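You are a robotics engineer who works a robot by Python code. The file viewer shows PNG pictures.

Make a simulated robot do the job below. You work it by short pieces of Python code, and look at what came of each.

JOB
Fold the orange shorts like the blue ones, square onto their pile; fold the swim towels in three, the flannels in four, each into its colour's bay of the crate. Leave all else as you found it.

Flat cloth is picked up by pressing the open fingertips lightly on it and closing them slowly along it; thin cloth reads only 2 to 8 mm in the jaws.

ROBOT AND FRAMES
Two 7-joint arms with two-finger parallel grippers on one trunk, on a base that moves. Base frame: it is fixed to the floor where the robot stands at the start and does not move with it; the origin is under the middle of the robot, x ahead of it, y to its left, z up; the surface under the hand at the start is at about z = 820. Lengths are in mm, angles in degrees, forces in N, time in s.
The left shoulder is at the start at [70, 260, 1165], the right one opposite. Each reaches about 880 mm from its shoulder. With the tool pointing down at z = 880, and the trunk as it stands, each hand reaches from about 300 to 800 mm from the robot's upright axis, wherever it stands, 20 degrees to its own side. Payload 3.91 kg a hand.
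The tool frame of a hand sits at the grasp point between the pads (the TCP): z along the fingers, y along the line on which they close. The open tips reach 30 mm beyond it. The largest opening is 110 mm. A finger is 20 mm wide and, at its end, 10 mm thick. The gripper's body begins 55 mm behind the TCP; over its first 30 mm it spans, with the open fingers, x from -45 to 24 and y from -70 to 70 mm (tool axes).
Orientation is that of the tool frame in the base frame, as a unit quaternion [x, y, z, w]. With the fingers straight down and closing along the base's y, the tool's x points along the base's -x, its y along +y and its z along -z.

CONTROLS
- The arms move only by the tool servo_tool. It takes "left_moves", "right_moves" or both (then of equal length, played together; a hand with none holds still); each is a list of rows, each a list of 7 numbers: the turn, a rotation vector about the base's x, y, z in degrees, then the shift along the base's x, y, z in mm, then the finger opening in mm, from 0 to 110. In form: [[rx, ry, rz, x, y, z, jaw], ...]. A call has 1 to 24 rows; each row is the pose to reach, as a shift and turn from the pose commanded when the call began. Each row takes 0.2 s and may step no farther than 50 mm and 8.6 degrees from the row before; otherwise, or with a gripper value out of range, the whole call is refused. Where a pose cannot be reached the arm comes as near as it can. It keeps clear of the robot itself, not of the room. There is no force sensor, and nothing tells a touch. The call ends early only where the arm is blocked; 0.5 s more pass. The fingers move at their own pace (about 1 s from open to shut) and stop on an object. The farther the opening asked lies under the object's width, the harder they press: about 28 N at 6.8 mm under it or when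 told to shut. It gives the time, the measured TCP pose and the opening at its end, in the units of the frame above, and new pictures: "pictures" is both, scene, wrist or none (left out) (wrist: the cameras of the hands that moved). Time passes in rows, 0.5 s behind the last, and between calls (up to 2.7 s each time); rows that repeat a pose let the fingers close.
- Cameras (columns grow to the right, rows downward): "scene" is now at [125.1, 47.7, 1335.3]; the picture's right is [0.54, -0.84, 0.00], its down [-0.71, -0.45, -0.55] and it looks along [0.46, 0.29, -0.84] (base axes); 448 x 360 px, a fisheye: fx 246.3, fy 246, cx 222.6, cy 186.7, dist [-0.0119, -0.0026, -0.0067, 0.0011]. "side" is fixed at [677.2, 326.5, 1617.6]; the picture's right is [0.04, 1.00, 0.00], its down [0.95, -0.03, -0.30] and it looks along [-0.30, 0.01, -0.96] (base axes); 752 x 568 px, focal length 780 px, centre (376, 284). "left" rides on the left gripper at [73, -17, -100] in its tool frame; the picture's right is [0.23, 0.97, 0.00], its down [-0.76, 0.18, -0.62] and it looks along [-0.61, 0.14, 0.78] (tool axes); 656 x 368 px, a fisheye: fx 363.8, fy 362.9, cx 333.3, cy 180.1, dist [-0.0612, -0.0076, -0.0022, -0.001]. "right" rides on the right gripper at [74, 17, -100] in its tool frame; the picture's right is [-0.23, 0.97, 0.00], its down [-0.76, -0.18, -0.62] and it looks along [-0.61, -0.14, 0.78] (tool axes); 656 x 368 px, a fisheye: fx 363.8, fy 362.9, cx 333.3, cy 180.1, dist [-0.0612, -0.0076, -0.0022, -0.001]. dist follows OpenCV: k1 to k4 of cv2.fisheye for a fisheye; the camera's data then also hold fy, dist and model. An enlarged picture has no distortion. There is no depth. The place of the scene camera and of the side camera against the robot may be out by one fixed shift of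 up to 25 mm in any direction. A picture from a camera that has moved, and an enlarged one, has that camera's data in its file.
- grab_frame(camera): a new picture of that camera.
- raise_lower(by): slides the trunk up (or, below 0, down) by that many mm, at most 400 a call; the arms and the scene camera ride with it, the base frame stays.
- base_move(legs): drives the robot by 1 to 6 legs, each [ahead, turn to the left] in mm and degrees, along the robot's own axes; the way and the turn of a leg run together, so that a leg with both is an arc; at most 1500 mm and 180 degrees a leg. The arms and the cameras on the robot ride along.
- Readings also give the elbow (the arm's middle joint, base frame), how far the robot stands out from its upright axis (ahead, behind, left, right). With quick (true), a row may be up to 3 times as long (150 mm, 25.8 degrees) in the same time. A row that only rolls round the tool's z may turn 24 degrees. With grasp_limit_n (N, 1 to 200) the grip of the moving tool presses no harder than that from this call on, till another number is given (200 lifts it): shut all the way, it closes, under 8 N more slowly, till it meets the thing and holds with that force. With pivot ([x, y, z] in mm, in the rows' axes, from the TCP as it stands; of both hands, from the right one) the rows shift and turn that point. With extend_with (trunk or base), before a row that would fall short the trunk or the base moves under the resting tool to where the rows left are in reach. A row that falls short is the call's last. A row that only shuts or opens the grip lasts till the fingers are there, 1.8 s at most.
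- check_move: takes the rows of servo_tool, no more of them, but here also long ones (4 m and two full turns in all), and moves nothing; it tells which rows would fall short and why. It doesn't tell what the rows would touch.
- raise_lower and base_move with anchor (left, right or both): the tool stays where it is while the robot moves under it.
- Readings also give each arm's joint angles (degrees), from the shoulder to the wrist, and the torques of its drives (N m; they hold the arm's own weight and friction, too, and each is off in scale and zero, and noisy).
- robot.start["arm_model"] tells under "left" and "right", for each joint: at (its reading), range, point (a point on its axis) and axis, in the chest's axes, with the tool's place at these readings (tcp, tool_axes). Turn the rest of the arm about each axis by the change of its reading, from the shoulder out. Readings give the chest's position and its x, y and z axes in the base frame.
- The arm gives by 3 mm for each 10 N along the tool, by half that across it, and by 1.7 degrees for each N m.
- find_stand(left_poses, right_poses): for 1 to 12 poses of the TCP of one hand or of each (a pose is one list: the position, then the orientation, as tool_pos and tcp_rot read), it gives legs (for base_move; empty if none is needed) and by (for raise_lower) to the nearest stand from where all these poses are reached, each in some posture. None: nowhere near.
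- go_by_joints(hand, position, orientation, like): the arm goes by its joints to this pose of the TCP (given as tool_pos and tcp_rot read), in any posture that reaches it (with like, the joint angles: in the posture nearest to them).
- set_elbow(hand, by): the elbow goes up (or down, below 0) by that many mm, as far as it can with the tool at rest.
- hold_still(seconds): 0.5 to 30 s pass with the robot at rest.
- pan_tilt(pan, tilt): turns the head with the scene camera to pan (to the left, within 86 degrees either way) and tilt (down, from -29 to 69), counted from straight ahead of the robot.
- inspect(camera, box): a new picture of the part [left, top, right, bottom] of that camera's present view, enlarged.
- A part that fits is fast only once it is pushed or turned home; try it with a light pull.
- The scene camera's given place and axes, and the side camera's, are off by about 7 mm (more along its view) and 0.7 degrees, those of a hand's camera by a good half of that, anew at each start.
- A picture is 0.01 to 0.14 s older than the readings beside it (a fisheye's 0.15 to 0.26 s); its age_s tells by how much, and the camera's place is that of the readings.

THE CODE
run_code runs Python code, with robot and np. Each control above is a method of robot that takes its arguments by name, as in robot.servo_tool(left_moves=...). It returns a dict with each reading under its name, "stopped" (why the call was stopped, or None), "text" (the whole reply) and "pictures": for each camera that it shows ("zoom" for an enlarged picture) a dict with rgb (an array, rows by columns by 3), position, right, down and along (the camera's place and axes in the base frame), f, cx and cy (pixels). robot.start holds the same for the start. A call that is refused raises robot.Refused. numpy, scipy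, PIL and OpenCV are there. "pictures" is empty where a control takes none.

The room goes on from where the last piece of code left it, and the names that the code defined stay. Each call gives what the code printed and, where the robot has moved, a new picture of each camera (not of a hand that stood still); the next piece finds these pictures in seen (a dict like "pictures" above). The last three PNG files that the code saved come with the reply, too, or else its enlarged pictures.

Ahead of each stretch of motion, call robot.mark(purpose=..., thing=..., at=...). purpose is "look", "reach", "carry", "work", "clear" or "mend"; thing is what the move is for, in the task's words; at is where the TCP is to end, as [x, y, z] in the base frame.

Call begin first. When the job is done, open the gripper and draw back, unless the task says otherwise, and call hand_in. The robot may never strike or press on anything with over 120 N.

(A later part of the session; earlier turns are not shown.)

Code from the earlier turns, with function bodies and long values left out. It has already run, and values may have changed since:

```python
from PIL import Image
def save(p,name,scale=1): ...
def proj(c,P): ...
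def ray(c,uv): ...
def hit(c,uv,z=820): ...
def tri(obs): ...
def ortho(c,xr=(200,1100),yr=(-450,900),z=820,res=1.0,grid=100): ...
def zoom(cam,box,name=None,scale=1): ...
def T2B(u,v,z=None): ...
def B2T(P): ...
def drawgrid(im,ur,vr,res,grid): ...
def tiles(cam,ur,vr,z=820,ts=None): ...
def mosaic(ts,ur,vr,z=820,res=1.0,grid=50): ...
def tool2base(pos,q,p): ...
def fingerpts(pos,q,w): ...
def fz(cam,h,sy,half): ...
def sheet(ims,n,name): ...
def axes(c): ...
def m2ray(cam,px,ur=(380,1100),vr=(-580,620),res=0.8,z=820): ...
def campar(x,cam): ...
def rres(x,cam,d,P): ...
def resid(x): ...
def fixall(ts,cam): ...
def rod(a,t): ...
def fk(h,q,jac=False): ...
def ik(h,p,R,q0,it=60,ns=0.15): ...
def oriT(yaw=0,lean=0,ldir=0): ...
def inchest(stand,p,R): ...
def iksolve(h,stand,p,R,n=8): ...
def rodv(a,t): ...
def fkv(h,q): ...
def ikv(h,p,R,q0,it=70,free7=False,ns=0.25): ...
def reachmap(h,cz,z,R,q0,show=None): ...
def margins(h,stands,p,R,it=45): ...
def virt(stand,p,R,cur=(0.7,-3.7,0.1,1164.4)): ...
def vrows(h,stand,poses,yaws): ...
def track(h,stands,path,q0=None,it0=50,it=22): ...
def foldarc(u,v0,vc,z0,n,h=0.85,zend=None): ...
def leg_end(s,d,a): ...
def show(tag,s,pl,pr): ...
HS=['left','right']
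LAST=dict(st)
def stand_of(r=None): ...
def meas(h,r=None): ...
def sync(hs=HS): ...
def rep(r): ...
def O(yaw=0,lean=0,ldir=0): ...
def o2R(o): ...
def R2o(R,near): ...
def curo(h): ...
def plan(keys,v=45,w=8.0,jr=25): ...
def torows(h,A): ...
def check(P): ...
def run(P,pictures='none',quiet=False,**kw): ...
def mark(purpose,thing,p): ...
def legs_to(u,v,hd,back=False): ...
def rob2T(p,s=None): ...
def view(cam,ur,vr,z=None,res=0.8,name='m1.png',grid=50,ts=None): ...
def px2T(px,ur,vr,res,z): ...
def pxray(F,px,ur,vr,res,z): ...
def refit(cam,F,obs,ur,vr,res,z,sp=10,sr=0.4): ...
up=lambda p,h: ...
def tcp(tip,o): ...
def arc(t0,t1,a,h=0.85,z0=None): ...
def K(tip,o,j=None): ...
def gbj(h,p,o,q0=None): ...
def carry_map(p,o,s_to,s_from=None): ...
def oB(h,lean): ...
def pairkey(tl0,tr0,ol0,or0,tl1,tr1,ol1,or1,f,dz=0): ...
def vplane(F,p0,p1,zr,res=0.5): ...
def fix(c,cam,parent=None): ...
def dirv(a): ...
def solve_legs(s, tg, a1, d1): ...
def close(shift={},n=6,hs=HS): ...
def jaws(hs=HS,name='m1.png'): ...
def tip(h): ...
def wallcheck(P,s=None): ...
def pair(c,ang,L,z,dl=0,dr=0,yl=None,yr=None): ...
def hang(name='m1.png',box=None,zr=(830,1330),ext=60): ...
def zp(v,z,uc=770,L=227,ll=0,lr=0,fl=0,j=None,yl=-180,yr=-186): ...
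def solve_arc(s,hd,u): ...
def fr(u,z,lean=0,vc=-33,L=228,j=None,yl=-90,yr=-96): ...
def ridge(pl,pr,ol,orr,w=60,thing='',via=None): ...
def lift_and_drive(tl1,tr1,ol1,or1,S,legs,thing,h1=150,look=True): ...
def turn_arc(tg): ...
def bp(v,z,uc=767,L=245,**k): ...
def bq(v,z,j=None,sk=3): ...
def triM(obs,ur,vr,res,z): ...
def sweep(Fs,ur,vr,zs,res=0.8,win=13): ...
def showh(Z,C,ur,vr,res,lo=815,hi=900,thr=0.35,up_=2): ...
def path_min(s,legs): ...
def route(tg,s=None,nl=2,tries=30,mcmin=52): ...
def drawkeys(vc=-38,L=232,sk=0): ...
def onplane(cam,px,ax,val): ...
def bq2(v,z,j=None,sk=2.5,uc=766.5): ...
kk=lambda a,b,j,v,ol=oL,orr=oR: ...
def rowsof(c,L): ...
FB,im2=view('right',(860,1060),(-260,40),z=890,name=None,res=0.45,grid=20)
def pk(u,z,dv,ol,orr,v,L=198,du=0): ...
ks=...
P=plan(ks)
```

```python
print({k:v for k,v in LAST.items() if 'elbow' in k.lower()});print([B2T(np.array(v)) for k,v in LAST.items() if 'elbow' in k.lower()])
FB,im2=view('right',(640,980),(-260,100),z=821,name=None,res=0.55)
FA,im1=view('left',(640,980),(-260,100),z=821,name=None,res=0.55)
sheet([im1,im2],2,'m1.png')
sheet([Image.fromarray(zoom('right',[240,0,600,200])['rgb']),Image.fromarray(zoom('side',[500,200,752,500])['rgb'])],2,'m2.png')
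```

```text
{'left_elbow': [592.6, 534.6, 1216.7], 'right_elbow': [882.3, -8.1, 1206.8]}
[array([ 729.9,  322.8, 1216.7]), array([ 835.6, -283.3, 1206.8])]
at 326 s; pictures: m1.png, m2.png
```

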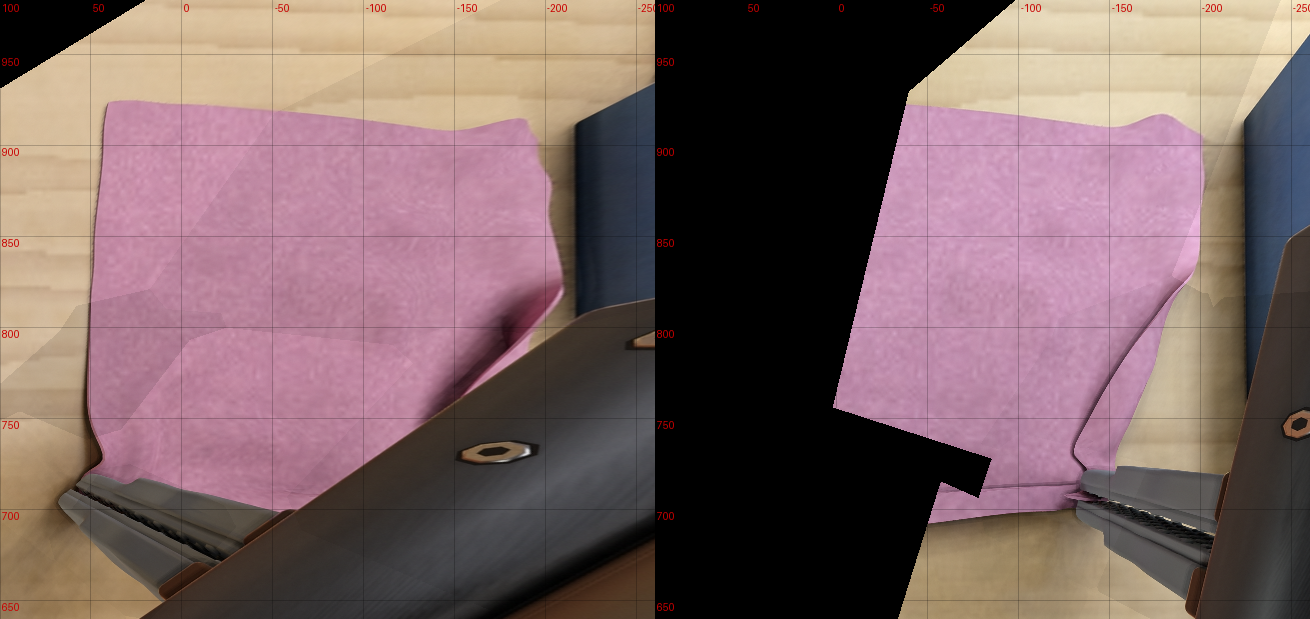

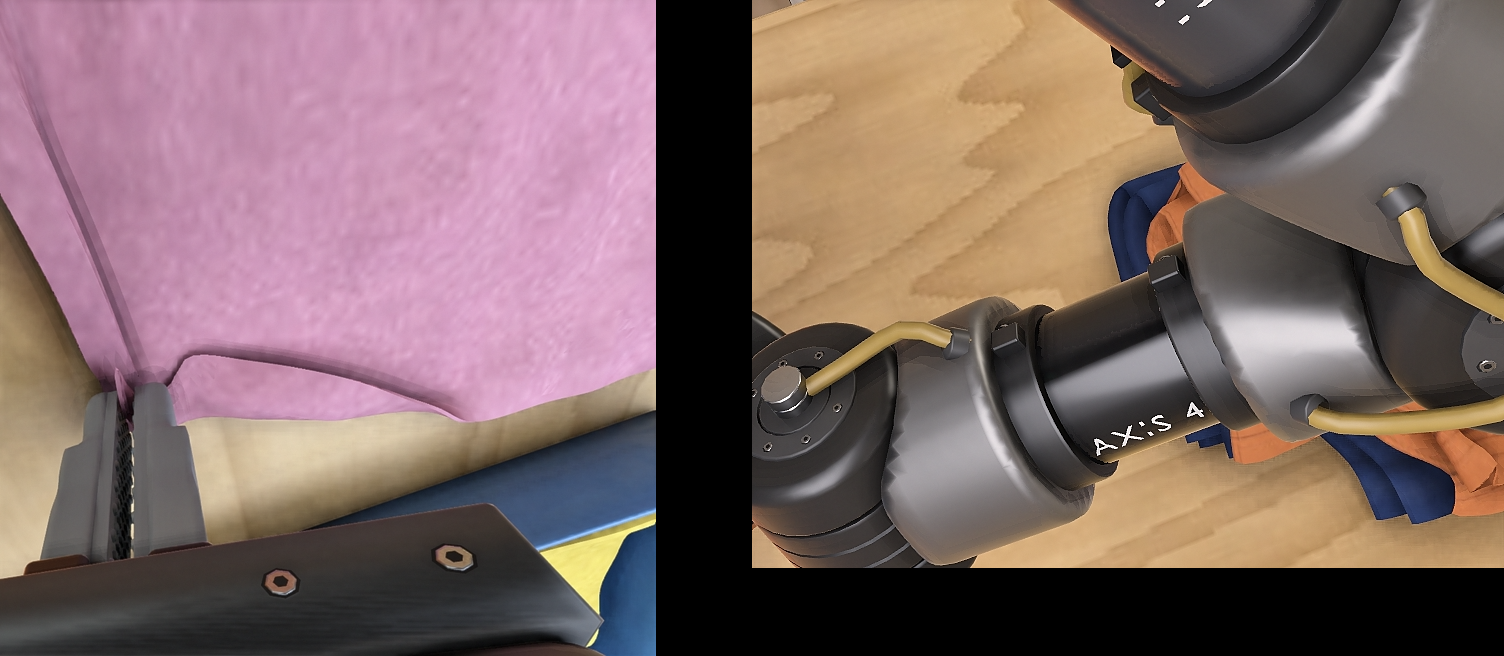

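```python
t=tip('right');t[2]=829;o=O(-108,4,0);o2=O(-100)
ks=[dict(right=K(t+[-6,-3,1],O(-97,8,0),18),n=2.5),dict(right=K(t+[-24,-20,-1],o,26),v=12),dict(right=K(t+[-52,-50,-2],O(-115),28),v=14),dict(right=K(t+[-52,-52,14],O(-112),30),v=14),dict(right=K((675,-180,880),O(-100),34),v=20)]
P=plan(ks)
if check(P):
    mark('work','pink flannel',P['right'][-1][:3]);run(P)
    FB,im2=view('right',(620,980),(-260,100),z=821,name=None,res=0.55)
    FA,im1=view('left',(620,980),(-260,100),z=821,name=None,res=0.55)
    FS2,im=view('scene',(620,980),(-260,100),z=821,name=None,res=0.55)
    sheet([im1,im2,im],3,'m1.png')
```

```text
check(11 rows): every row is in reach
t 328.8 stand [ 450.4 -186.2    4.8 1395.7]
  left [703.4  60.5 855.8] err [ 1.1 -1.2  0.3] ang 0.1 w 1.6 q [  57   40 -123  121  -36  -50   10]
  right [ 675.1 -180.7  910.5] err [ 0.1 -0.7  0.5] ang 0.3 w 36.7 q [  66  -12 -122  114  -76  -33  -37]
at 329 s; pictures: scene, right, side, m1.png
```

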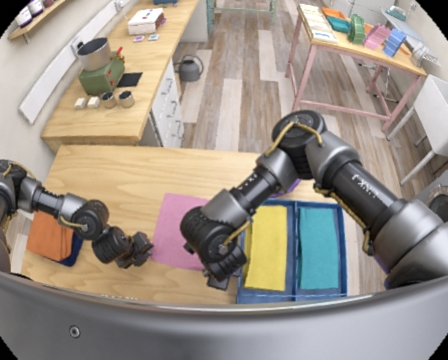

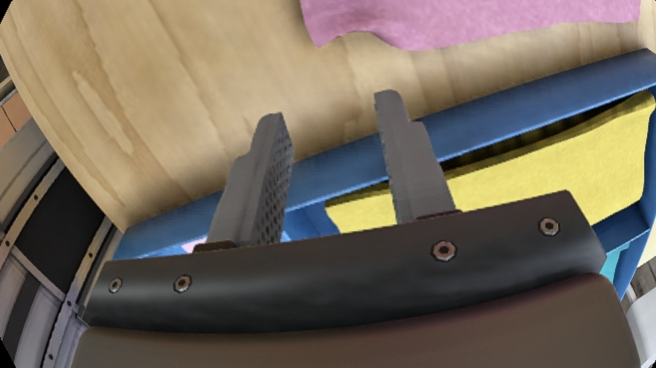

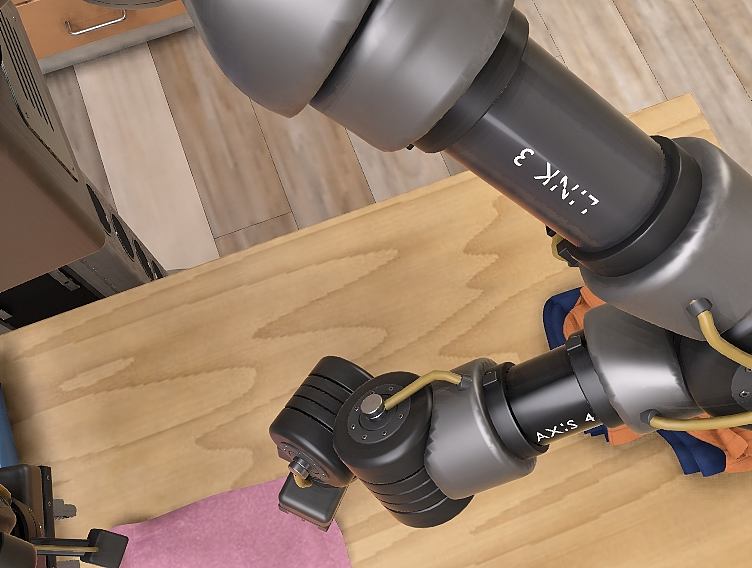

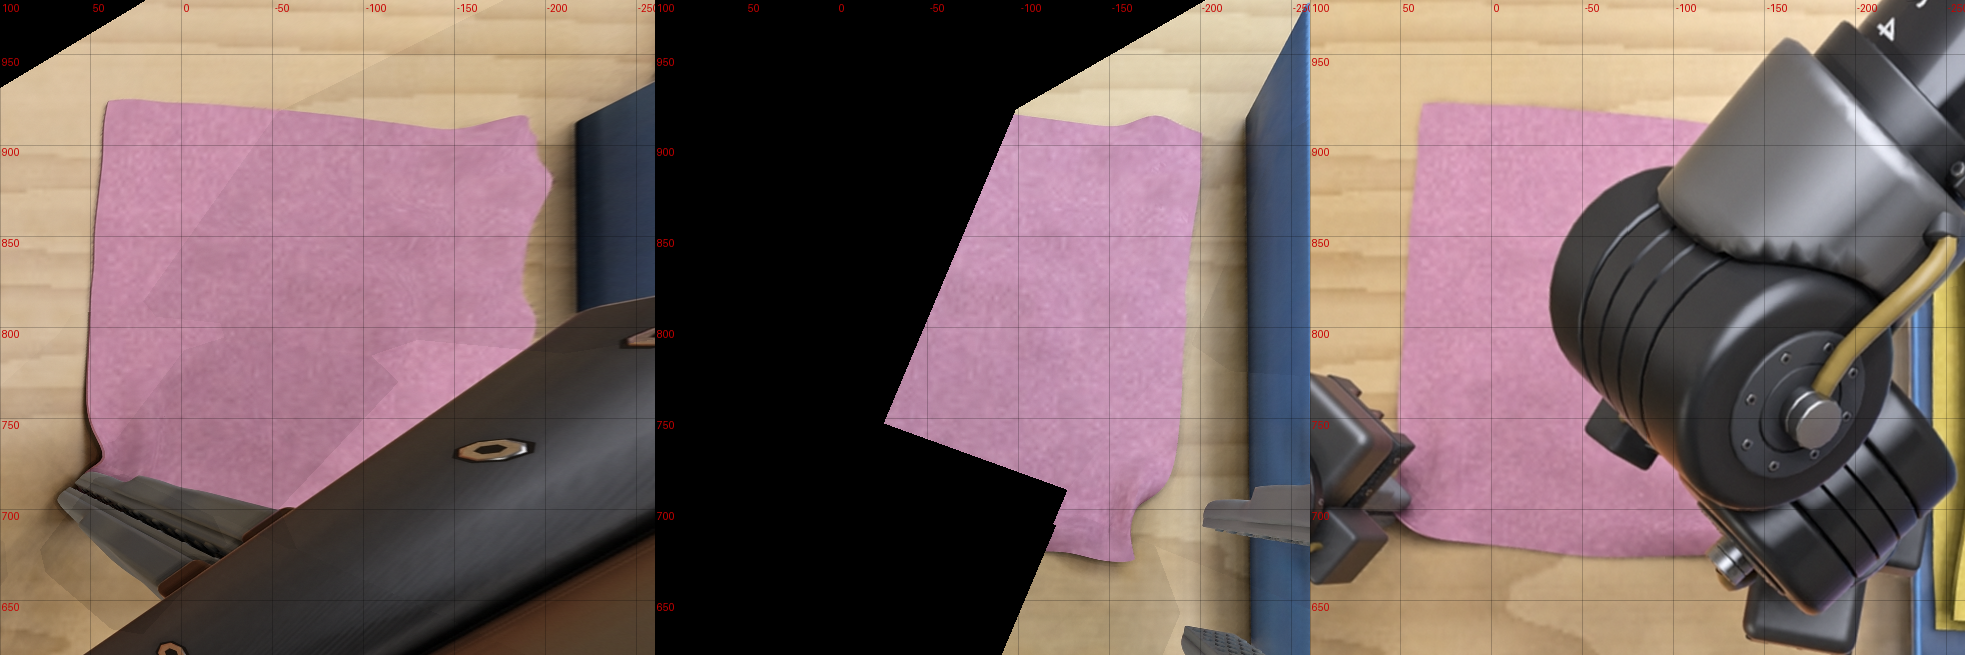

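```python
sheet([Image.fromarray(zoom('right',[280,0,440,90])['rgb']),Image.fromarray(zoom('side',[90,470,200,568])['rgb']),Image.fromarray(zoom('left',[480,150,656,280])['rgb'])],3,'m1.png')
```

```text
at 329 s; pictures: none, as the robot has not moved
```

```python
sheet([Image.fromarray(zoom('right',[280,0,440,90])['rgb']),Image.fromarray(zoom('side',[90,470,200,568])['rgb'])],2,'m1.png')
Image.fromarray(zoom('left',[480,150,656,280])['rgb']).save('m2.png')
```

```text
at 329 s; pictures: m1.png, m2.png
```

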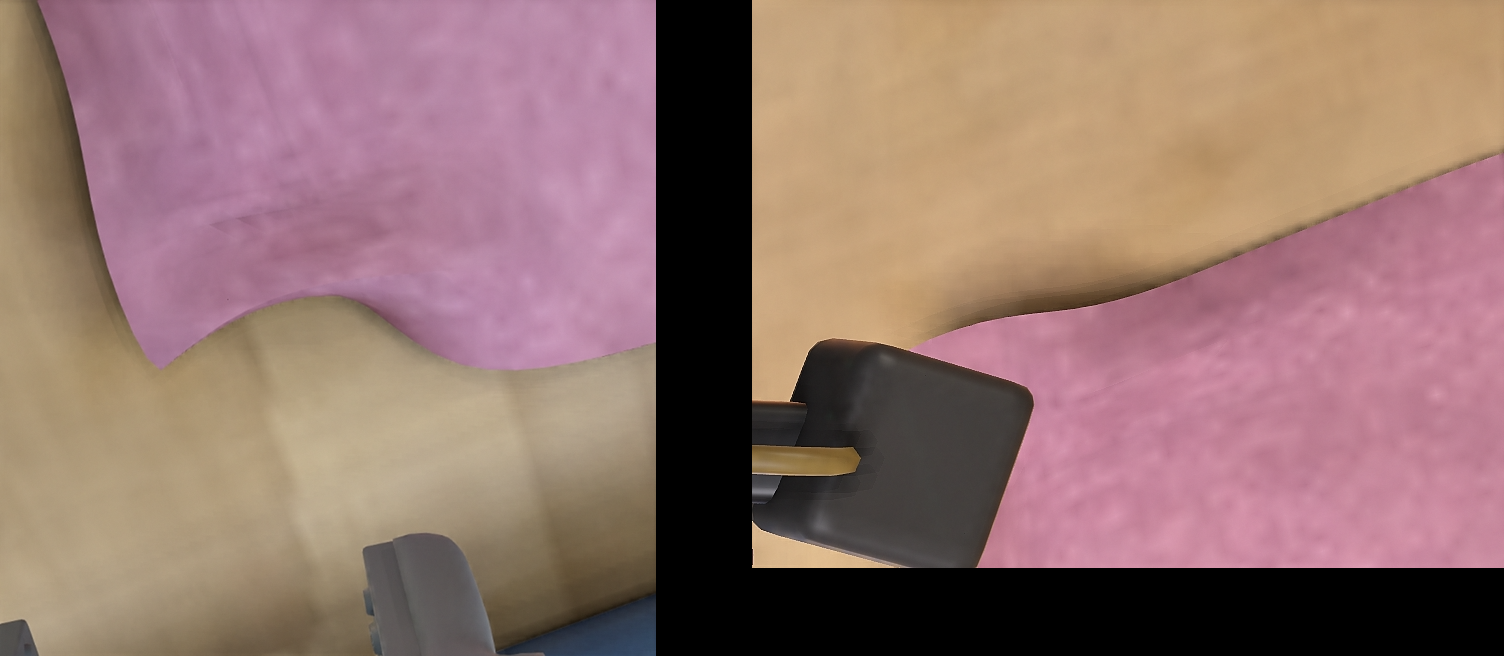

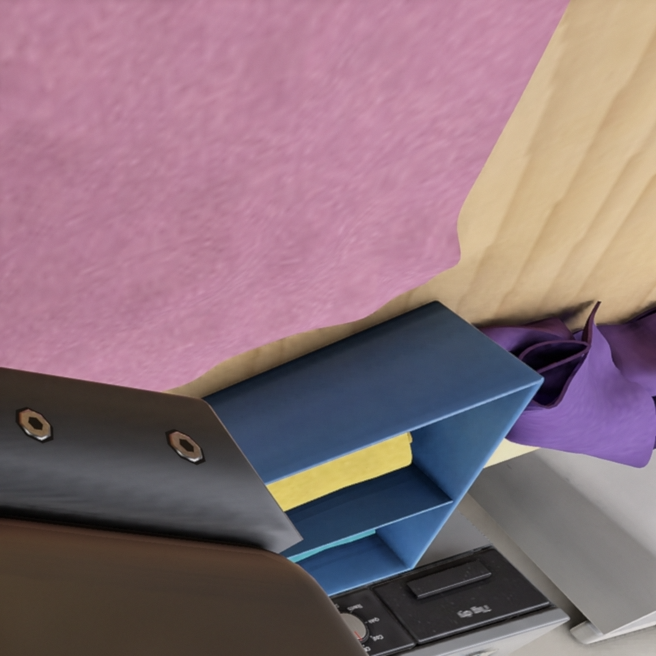

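```python
t=tip('left');d=dirv(135);pl=np.array([804,39,819.]);pr=np.array([788,-179.5,819.]);og=O(-94)
ks=[dict(left=K(t+d*6+[0,0,1],O(-135,9,-45),16),n=2.5),dict(left=K(t+d*24+[0,0,3],O(-135,4,-45),22),v=12),
    dict(left=K(t+d*24+[0,0,28],O(-128),30),right=K((700,-180,882),O(-98),40),v=20),
    dict(left=K((750,52,880),O(-110),42),right=K((750,-180,880),O(-96),46),v=35),
    dict(left=K(up(pl,42),og,50),right=K(up(pr,42),og,50),v=30)]
P=plan(ks)
if check(P):
    mark('reach','pink flannel',P['left'][-1][:3]);run(P)
    FB,im2=view('right',(640,960),(-240,100),z=821,name=None,res=0.55,grid=20)
    FA,im1=view('left',(640,960),(-240,100),z=821,name=None,res=0.55,grid=20)
    FS2,im=view('scene',(640,960),(-240,100),z=821,name=None,res=0.55,grid=20)
    sheet([im1,im2,im],3,'m1.png')
```

```text
check(10 rows): every row is in reach
t 331.5 stand [ 450.4 -186.2    4.8 1396.1]
  left [804.8  37.1 891. ] err [ 0.8 -1.9  0. ] ang 0.3 w 49.7 q [  70   26 -117  109  -61  -28   71]
  right [ 788.4 -179.2  890.8] err [ 0.4  0.3 -0.2] ang 0.4 w 49.8 q [  70   -2 -119   99  -65  -24  -69]
at 331 s; pictures: scene, right, left, side, m1.png
```

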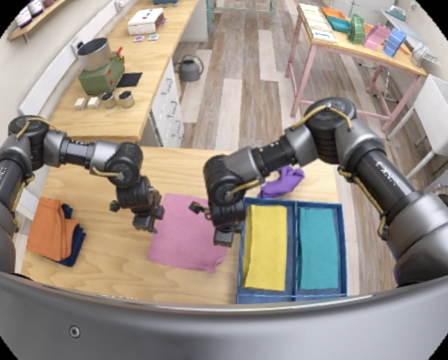

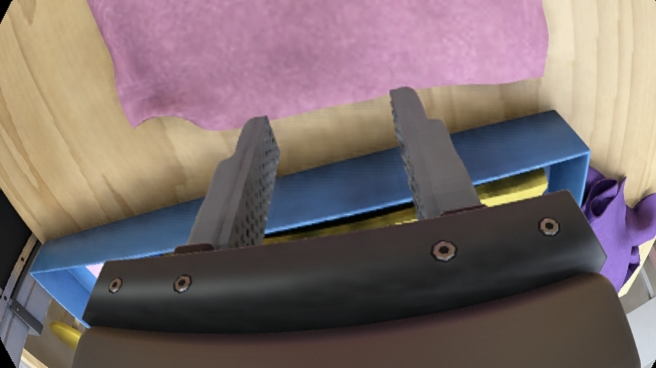

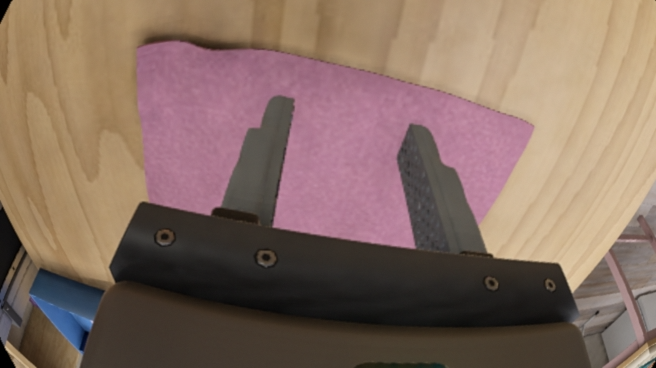

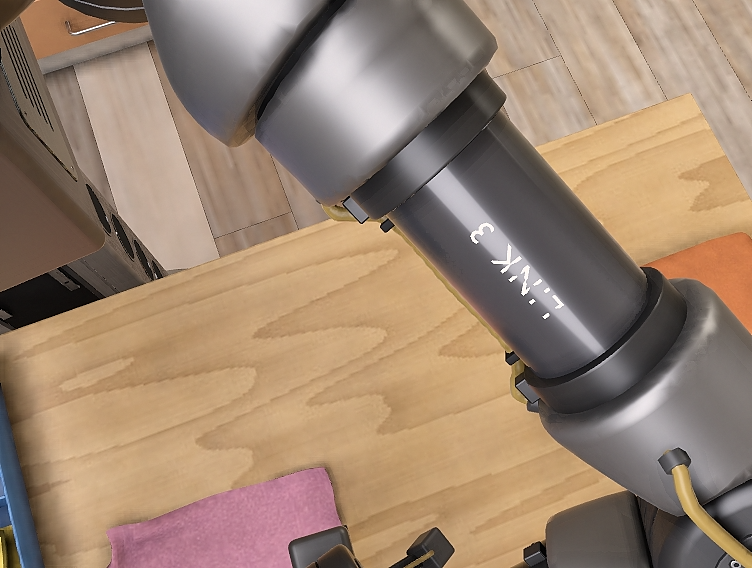

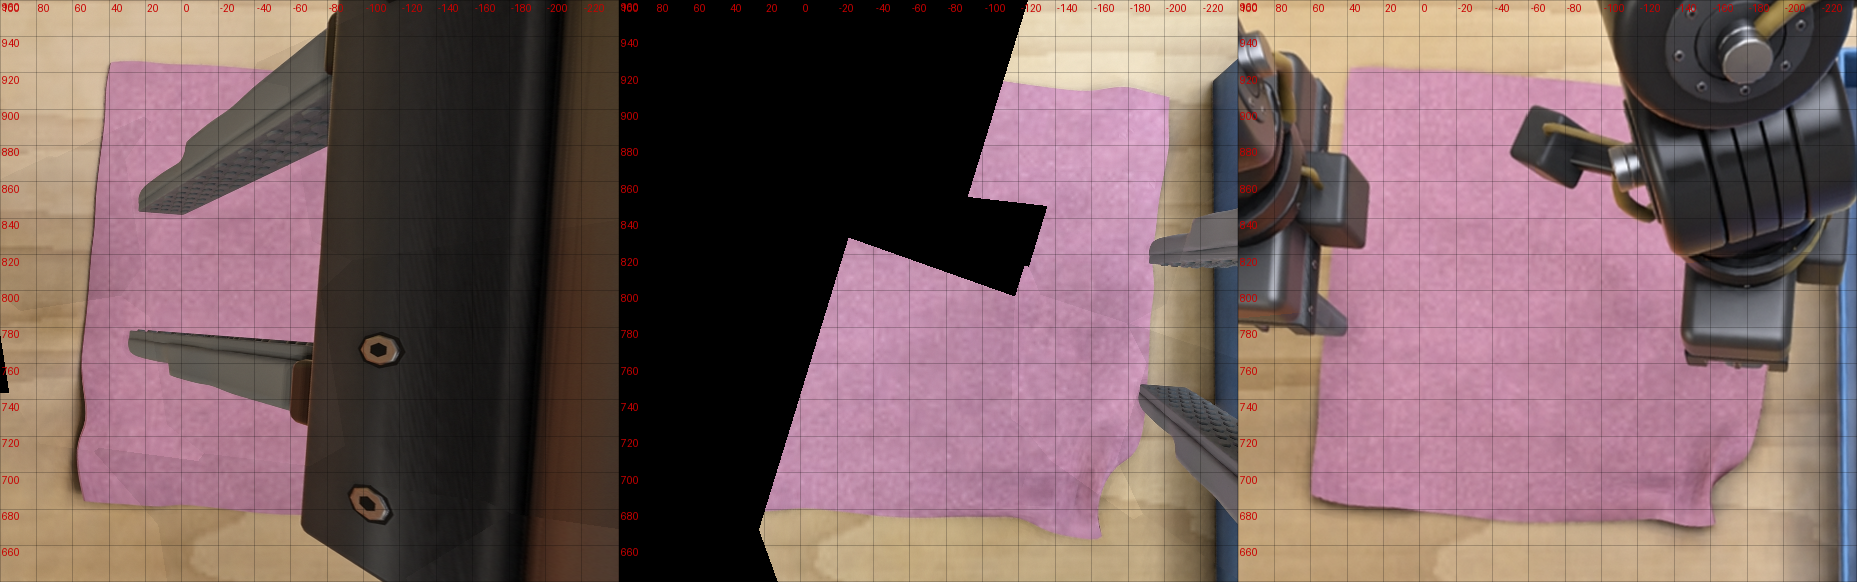

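```python
def pq(c,phi,L,z,s=0,ll=0,yl=None,yr=None,j=None,lw=0):
    """pair about c along phi (right->left), shifted s along phi+90; ll: outward lean of the hands' tops; lw: lean along phi+90"""
    m=np.array([c[0],c[1],z],float)+dirv(phi+90)*s;d=dirv(phi)
    yl=phi-180 if yl is None else yl;yr=phi-180 if yr is None else yr
    w=O(0,lw,phi+90)
    return dict(left=K(m+d*L/2,O(yl,ll,phi+180)+w,j),right=K(m-d*L/2,O(yr,ll,phi)+w,j))
def marg(ks,S=None,q0=None):
    S=S or [stand_of()]
    for h in HS:
        m,q=track(h,S,[(k[h][0],o2R(k[h][1])) for k in ks],q0=LAST[h+'_joint angles'] if q0 is None else q0[h]);print(h,m.T.round(),q[:,0,6].round())
print(robot.start['arm_model']['right']['range'])
for c,phi in (((825,-85),30),((835,-90),40),((835,-85),45)):
    print(c,phi)
    ks=[pq(c,phi,222,950,62),pq(c,phi,222,920,60),pq(c,phi,222,828,-40),pq(c,phi,222,880,-70)]
    ks+=[pq(c,phi+90,98,870,0,8,yr=phi+90-360),pq(c,phi+90,98,819,0,8,yr=phi+90-360),pq(c,phi+90,98,990,0,8,yr=phi+90-360)]
    marg(ks)
```

```text
[[-66.0, 170.0], [-23.0, 147.0], [-147.0, 147.0], [2.0, 144.0], [-84.0, 84.0], [-115.0, 115.0], [-172.0, 172.0]]
(825, -85) 30
left [[24. 25. 27. 23. 21. 30. 15.]] [ 17.  14.   2.   7. 108.  97. 131.]
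right [[ 1.  1. 18. 19. 22. 22. 20.]] [ 13.   9. -13.  -6.  57.  50.  75.]
(835, -90) 40
left [[24. 25. 28. 23. 20. 29. 16.]] [ 28.  25.  11.  14. 120. 109. 144.]
right [[ 4.  5. 22. 20. 21. 20. 20.]] [  4.  -1. -27. -22.  44.  37.  61.]
(835, -85) 45
left [[24. 25. 28. 23. 20. 28. 15.]] [ 34.  30.  15.  19. 126. 115. 150.]
right [[ 5.  6. 22. 21. 20. 19. 20.]] [ -1.  -6. -34. -30.  38.  31.  55.]
at 331 s; pictures: none, as the robot has not moved
```

```python
c=(832,-90);phi=35;L=222
lay1=[dict(pq(c,phi,L,945,84,lw=12),v=25),dict(pq(c,phi,L,925,78,lw=14),v=14),dict(pq(c,phi,L,912,60,lw=16),v=16),dict(pq(c,phi,L,894,24,lw=18),v=22),dict(pq(c,phi,L,864,-10,lw=20),v=22),dict(pq(c,phi,L,829,-40,lw=20),v=16)]
marg(lay1)
pl=np.array([802.3,42,818.8]);pr=np.array([786,-181,818.6]);og=O(-94.3)
P=plan([dict(left=K(up(pl,9),og,50),right=K(up(pr,9),og,50),v=20),dict(left=K(pl,og,50),right=K(pr,og,50),v=5)])
if check(P):
    mark('reach','pink flannel',P['left'][-1][:3]);run(P)
    mark('work','pink flannel',P['left'][-1][:3]);close({'left':[0,0,0.5],'right':[0,0,0.5]},n=7)
    sheet([Image.fromarray(zoom('left',[170,0,490,240])['rgb']),Image.fromarray(zoom('right',[170,0,490,240])['rgb'])],2,'m1.png')
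    view('scene',(640,960),(-240,100),z=821,name='m2.png',res=0.55,grid=20)
```

```text
left [[19. 18. 17. 15. 13.  2.]] [26. 24. 22. 18.  9. -1.]
right [[11. 14. 19. 27. 34. 35.]] [ -1.  -7. -14. -24. -36. -46.]
check(4 rows): every row is in reach
t 332.6 stand [ 450.4 -186.2    4.8 1396.7]
  left [803.8  41.3 850.7] err [ 1.5 -0.7  1.9] ang 0.1 w 49.7 q [  66   26 -118  103  -56  -30   64]
  right [ 786.9 -181.2  852.2] err [ 0.9 -0.2  3.6] ang 0.4 w 49.8 q [  66   -3 -122   93  -61  -26  -75]
t 335.5 stand [ 450.4 -186.2    4.8 1395.9]
  left [804.   40.9 850.7] err [ 1.7 -1.1  1.4] ang 0.2 w 2.6 q [  66   26 -118  103  -56  -30   64]
  right [ 786.9 -180.6  851.3] err [0.9 0.4 2.2] ang 0.4 w 2.6 q [  66   -2 -122   93  -61  -26  -75]
at 336 s; pictures: scene, right, left, side, m1.png, m2.png
```

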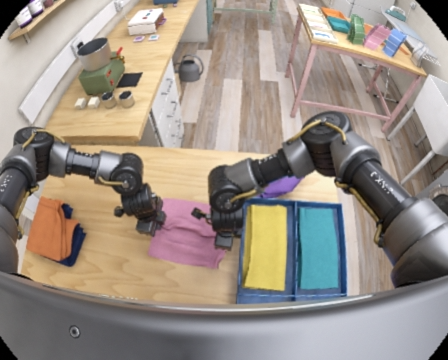

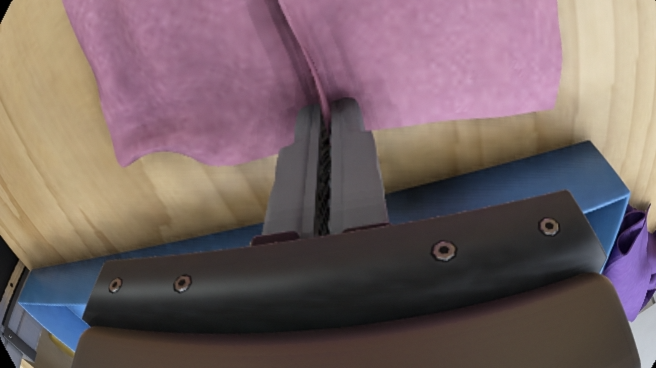

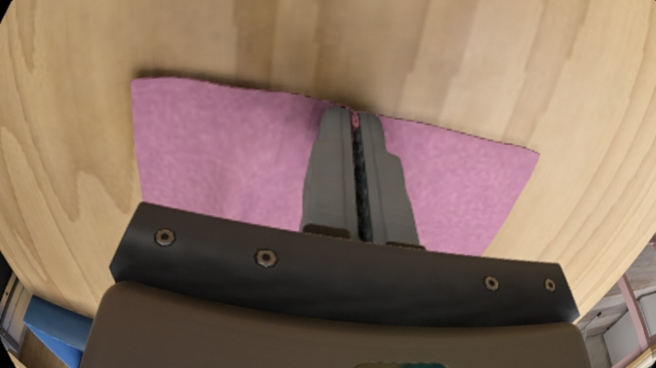

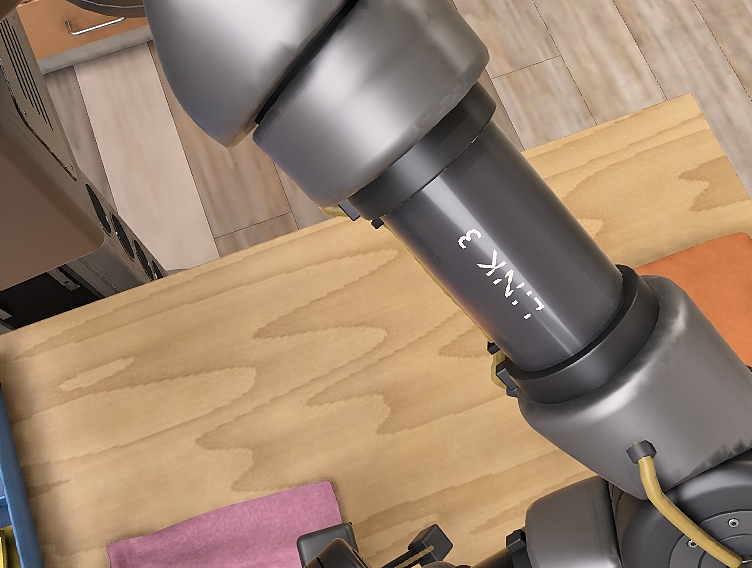

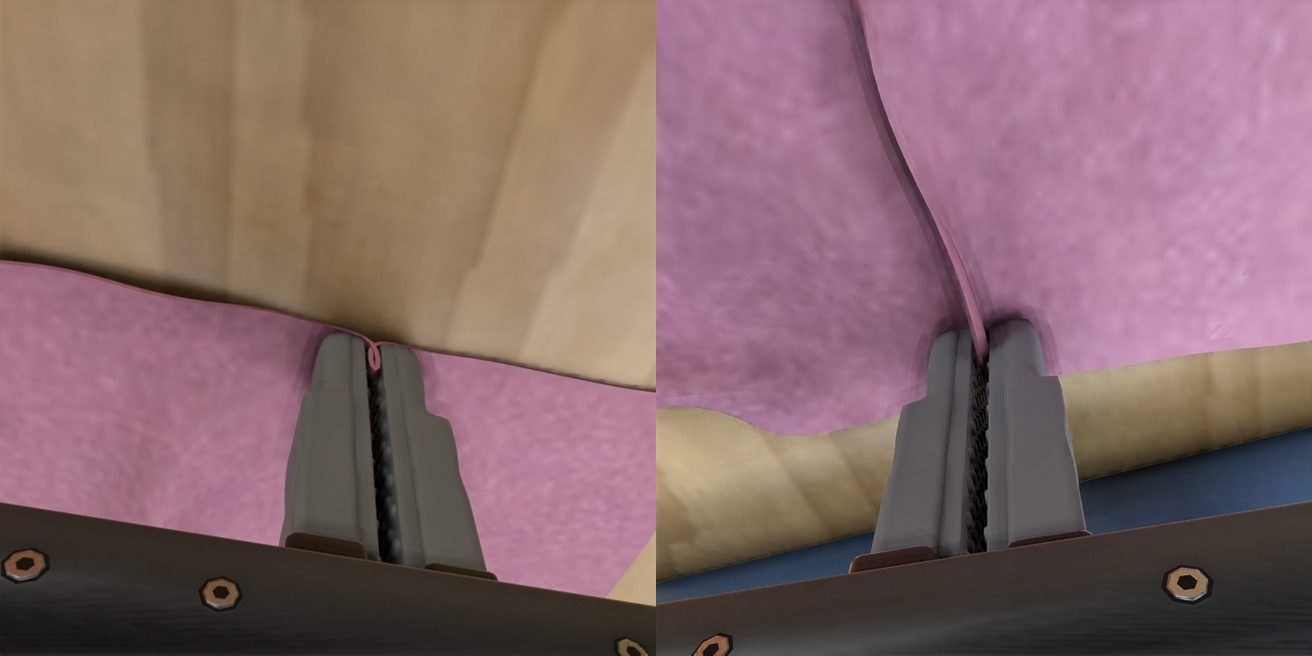

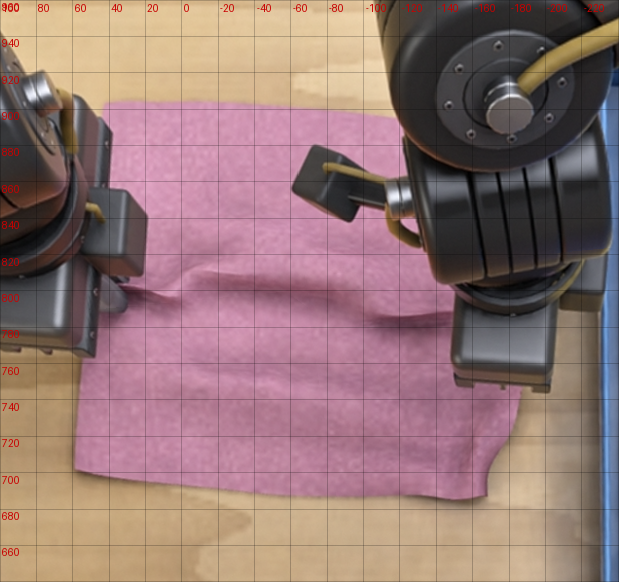

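```python
lay1=[dict(pq(c,phi,L,955,84,lw=10),v=25),dict(pq(c,phi,L,928,79,lw=10),v=14),dict(pq(c,phi,L,914,61,lw=10),v=16),dict(pq(c,phi,L,896,25,lw=10),v=22),dict(pq(c,phi,L,865,-10,lw=10),v=22),dict(pq(c,phi,L,828,-42,lw=10),v=16)]
marg(lay1)
tl,tr=tip('left'),tip('right');ol,orr=curo('left'),curo('right');print(np.linalg.norm(tl-tr))
k=lay1[0];t1=lambda a:a[0]+30*o2R(a[1]).apply([0,0,1])
ks=[dict(left=K(up(tl,30),ol),right=K(up(tr,30),orr),v=16),dict(left=K(up(tl,95),ol),right=K(up(tr,95),orr),v=28),
    dict(pairkey(up(tl,95),up(tr,95),ol,orr,t1(k['left']),t1(k['right']),k['left'][1],k['right'][1],0.35,24),v=25),dict(pairkey(up(tl,95),up(tr,95),ol,orr,t1(k['left']),t1(k['right']),k['left'][1],k['right'][1],0.7,16),v=25),k]
P=plan(ks)
if check(P):
    mark('work','pink flannel',P['left'][-1][:3]);run(P)
    hang(zr=(820,1030))
```

```text
left [[20. 20. 20. 20. 20. 17.]] [26. 24. 22. 19. 13.  4.]
right [[ 8. 10. 13. 19. 25. 29.]] [  2.  -2.  -6. -13. -23. -34.]
223.5950133612107
check(11 rows): every row is in reach
t 338.3 stand [ 450.4 -186.2    4.8 1397.4]
  left [879.9  36.5 983.9] err [ 2.2 -1.7 -0.6] ang 0.1 w 2.6 q [  86   18 -117  102  -72   -6   24]
  right [696.4 -89.3 983.5] err [ 0.5 -0.1 -1. ] ang 0.0 w 2.6 q [  74  -13 -109  111  -71  -21    1]
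tips [876.9  40.8 954.4] [693.4 -85.  954. ] apart 222.5
at 339 s; pictures: scene, right, left, side, m1.png
```

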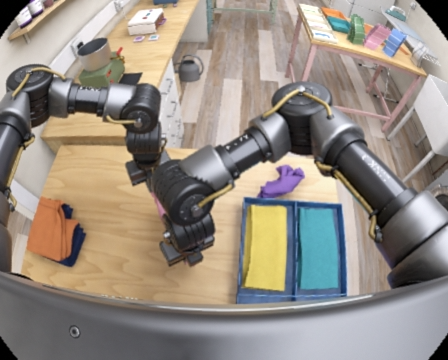

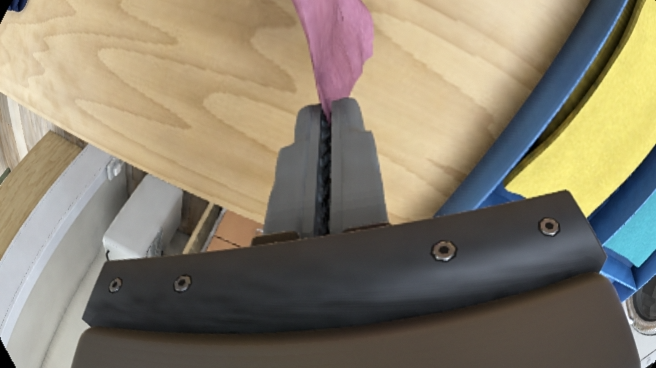

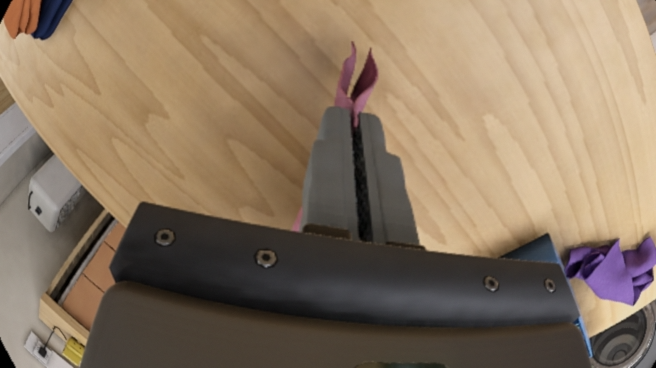

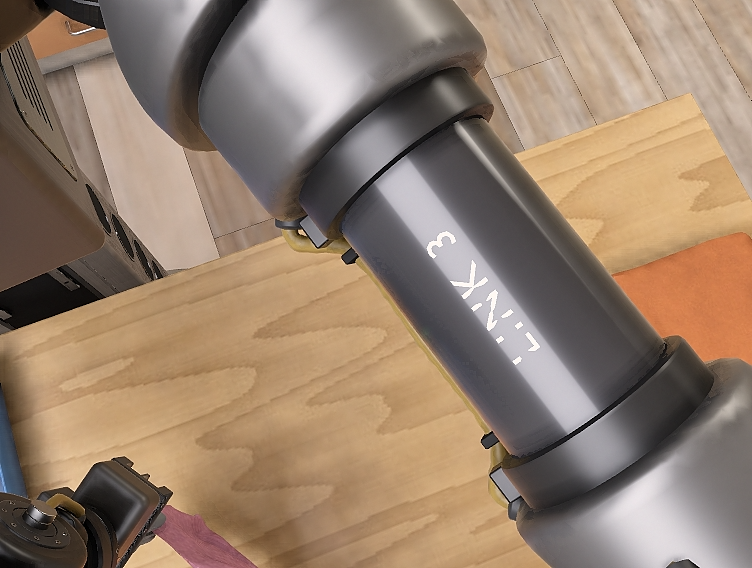

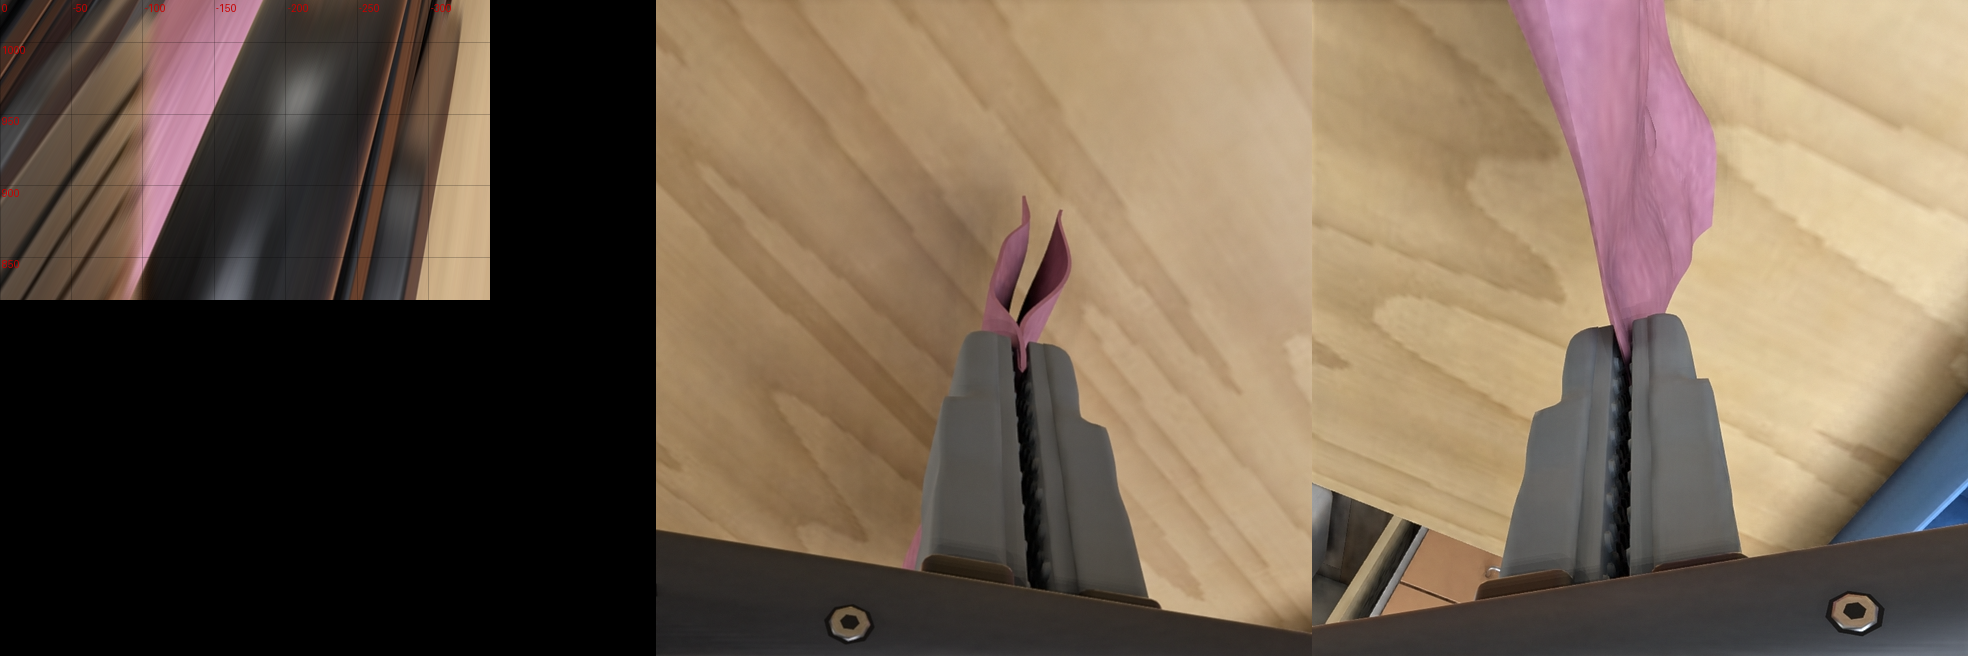

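```python
lay1=[dict(pq(c,phi,L,z,s,lw=10),v=v) for s,z,v in [(82,939,12),(68,927,15),(42,916,20),(14,900,22),(-15,867,22),(-44,828,16)]]
P=plan(lay1)
if check(P):
    mark('work','pink flannel',P['left'][-1][:3]);run(P)
    FA,im1=view('left',(660,1000),(-240,70),z=822,name=None,res=0.55,grid=20)
    FB,im2=view('right',(660,1000),(-240,70),z=822,name=None,res=0.55,grid=20)
    FS2,im=view('scene',(660,1000),(-240,70),z=822,name=None,res=0.55,grid=20)
    sheet([im1,im2,im],3,'m1.png')
```

```text
check(11 rows): every row is in reach
t 342.3 stand [ 450.4 -186.2    4.8 1395.1]
  left [952.6 -67.5 855.7] err [ 1.4 -0.9 -1.8] ang 0.3 w 2.6 q [  70   -7 -124   52  -64    3    5]
  right [ 769.9 -194.5  857.3] err [ 0.6 -0.5 -0.2] ang 0.3 w 2.6 q [  64    7 -119  100  -53  -25  -33]
at 342 s; pictures: scene, right, left, side, m1.png
```

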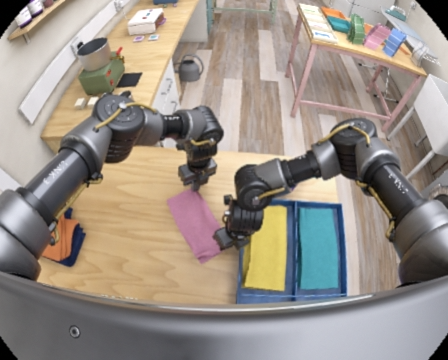

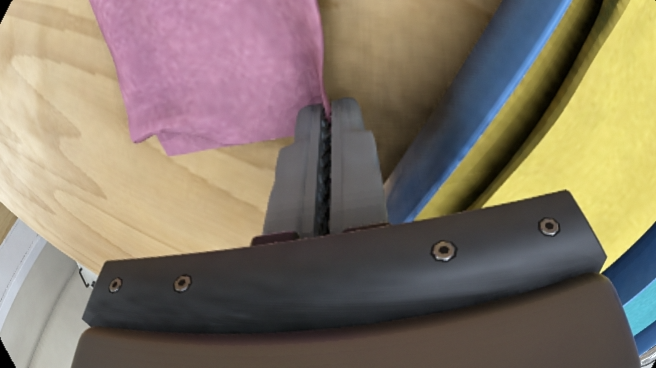

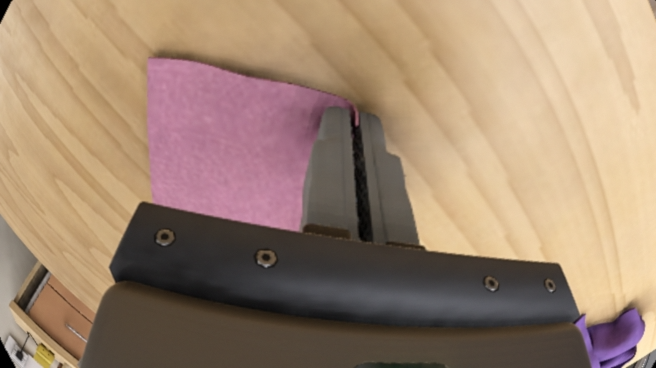

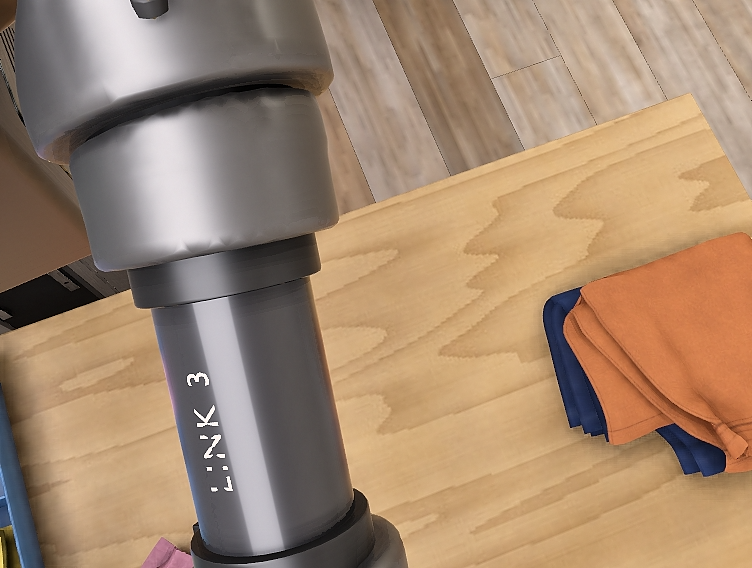

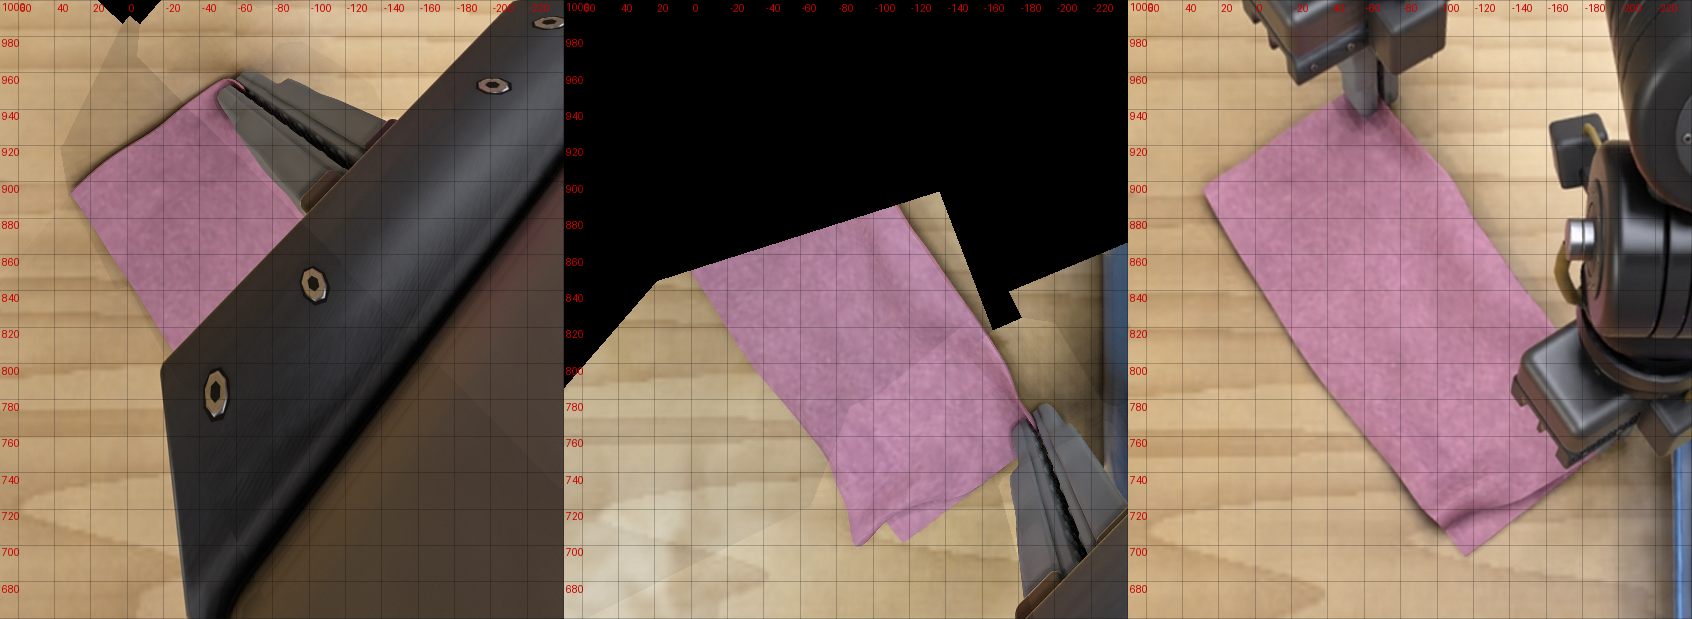

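```python
sheet([Image.fromarray(zoom('right',[110,90,230,170])['rgb']),Image.fromarray(zoom('side',[130,520,200,568])['rgb'])],2,'m1.png')
Image.fromarray(zoom('scene',[188,238,228,268])['rgb']).resize((896,720)).save('m2.png')
```

```text
at 342 s; pictures: m1.png, m2.png
```

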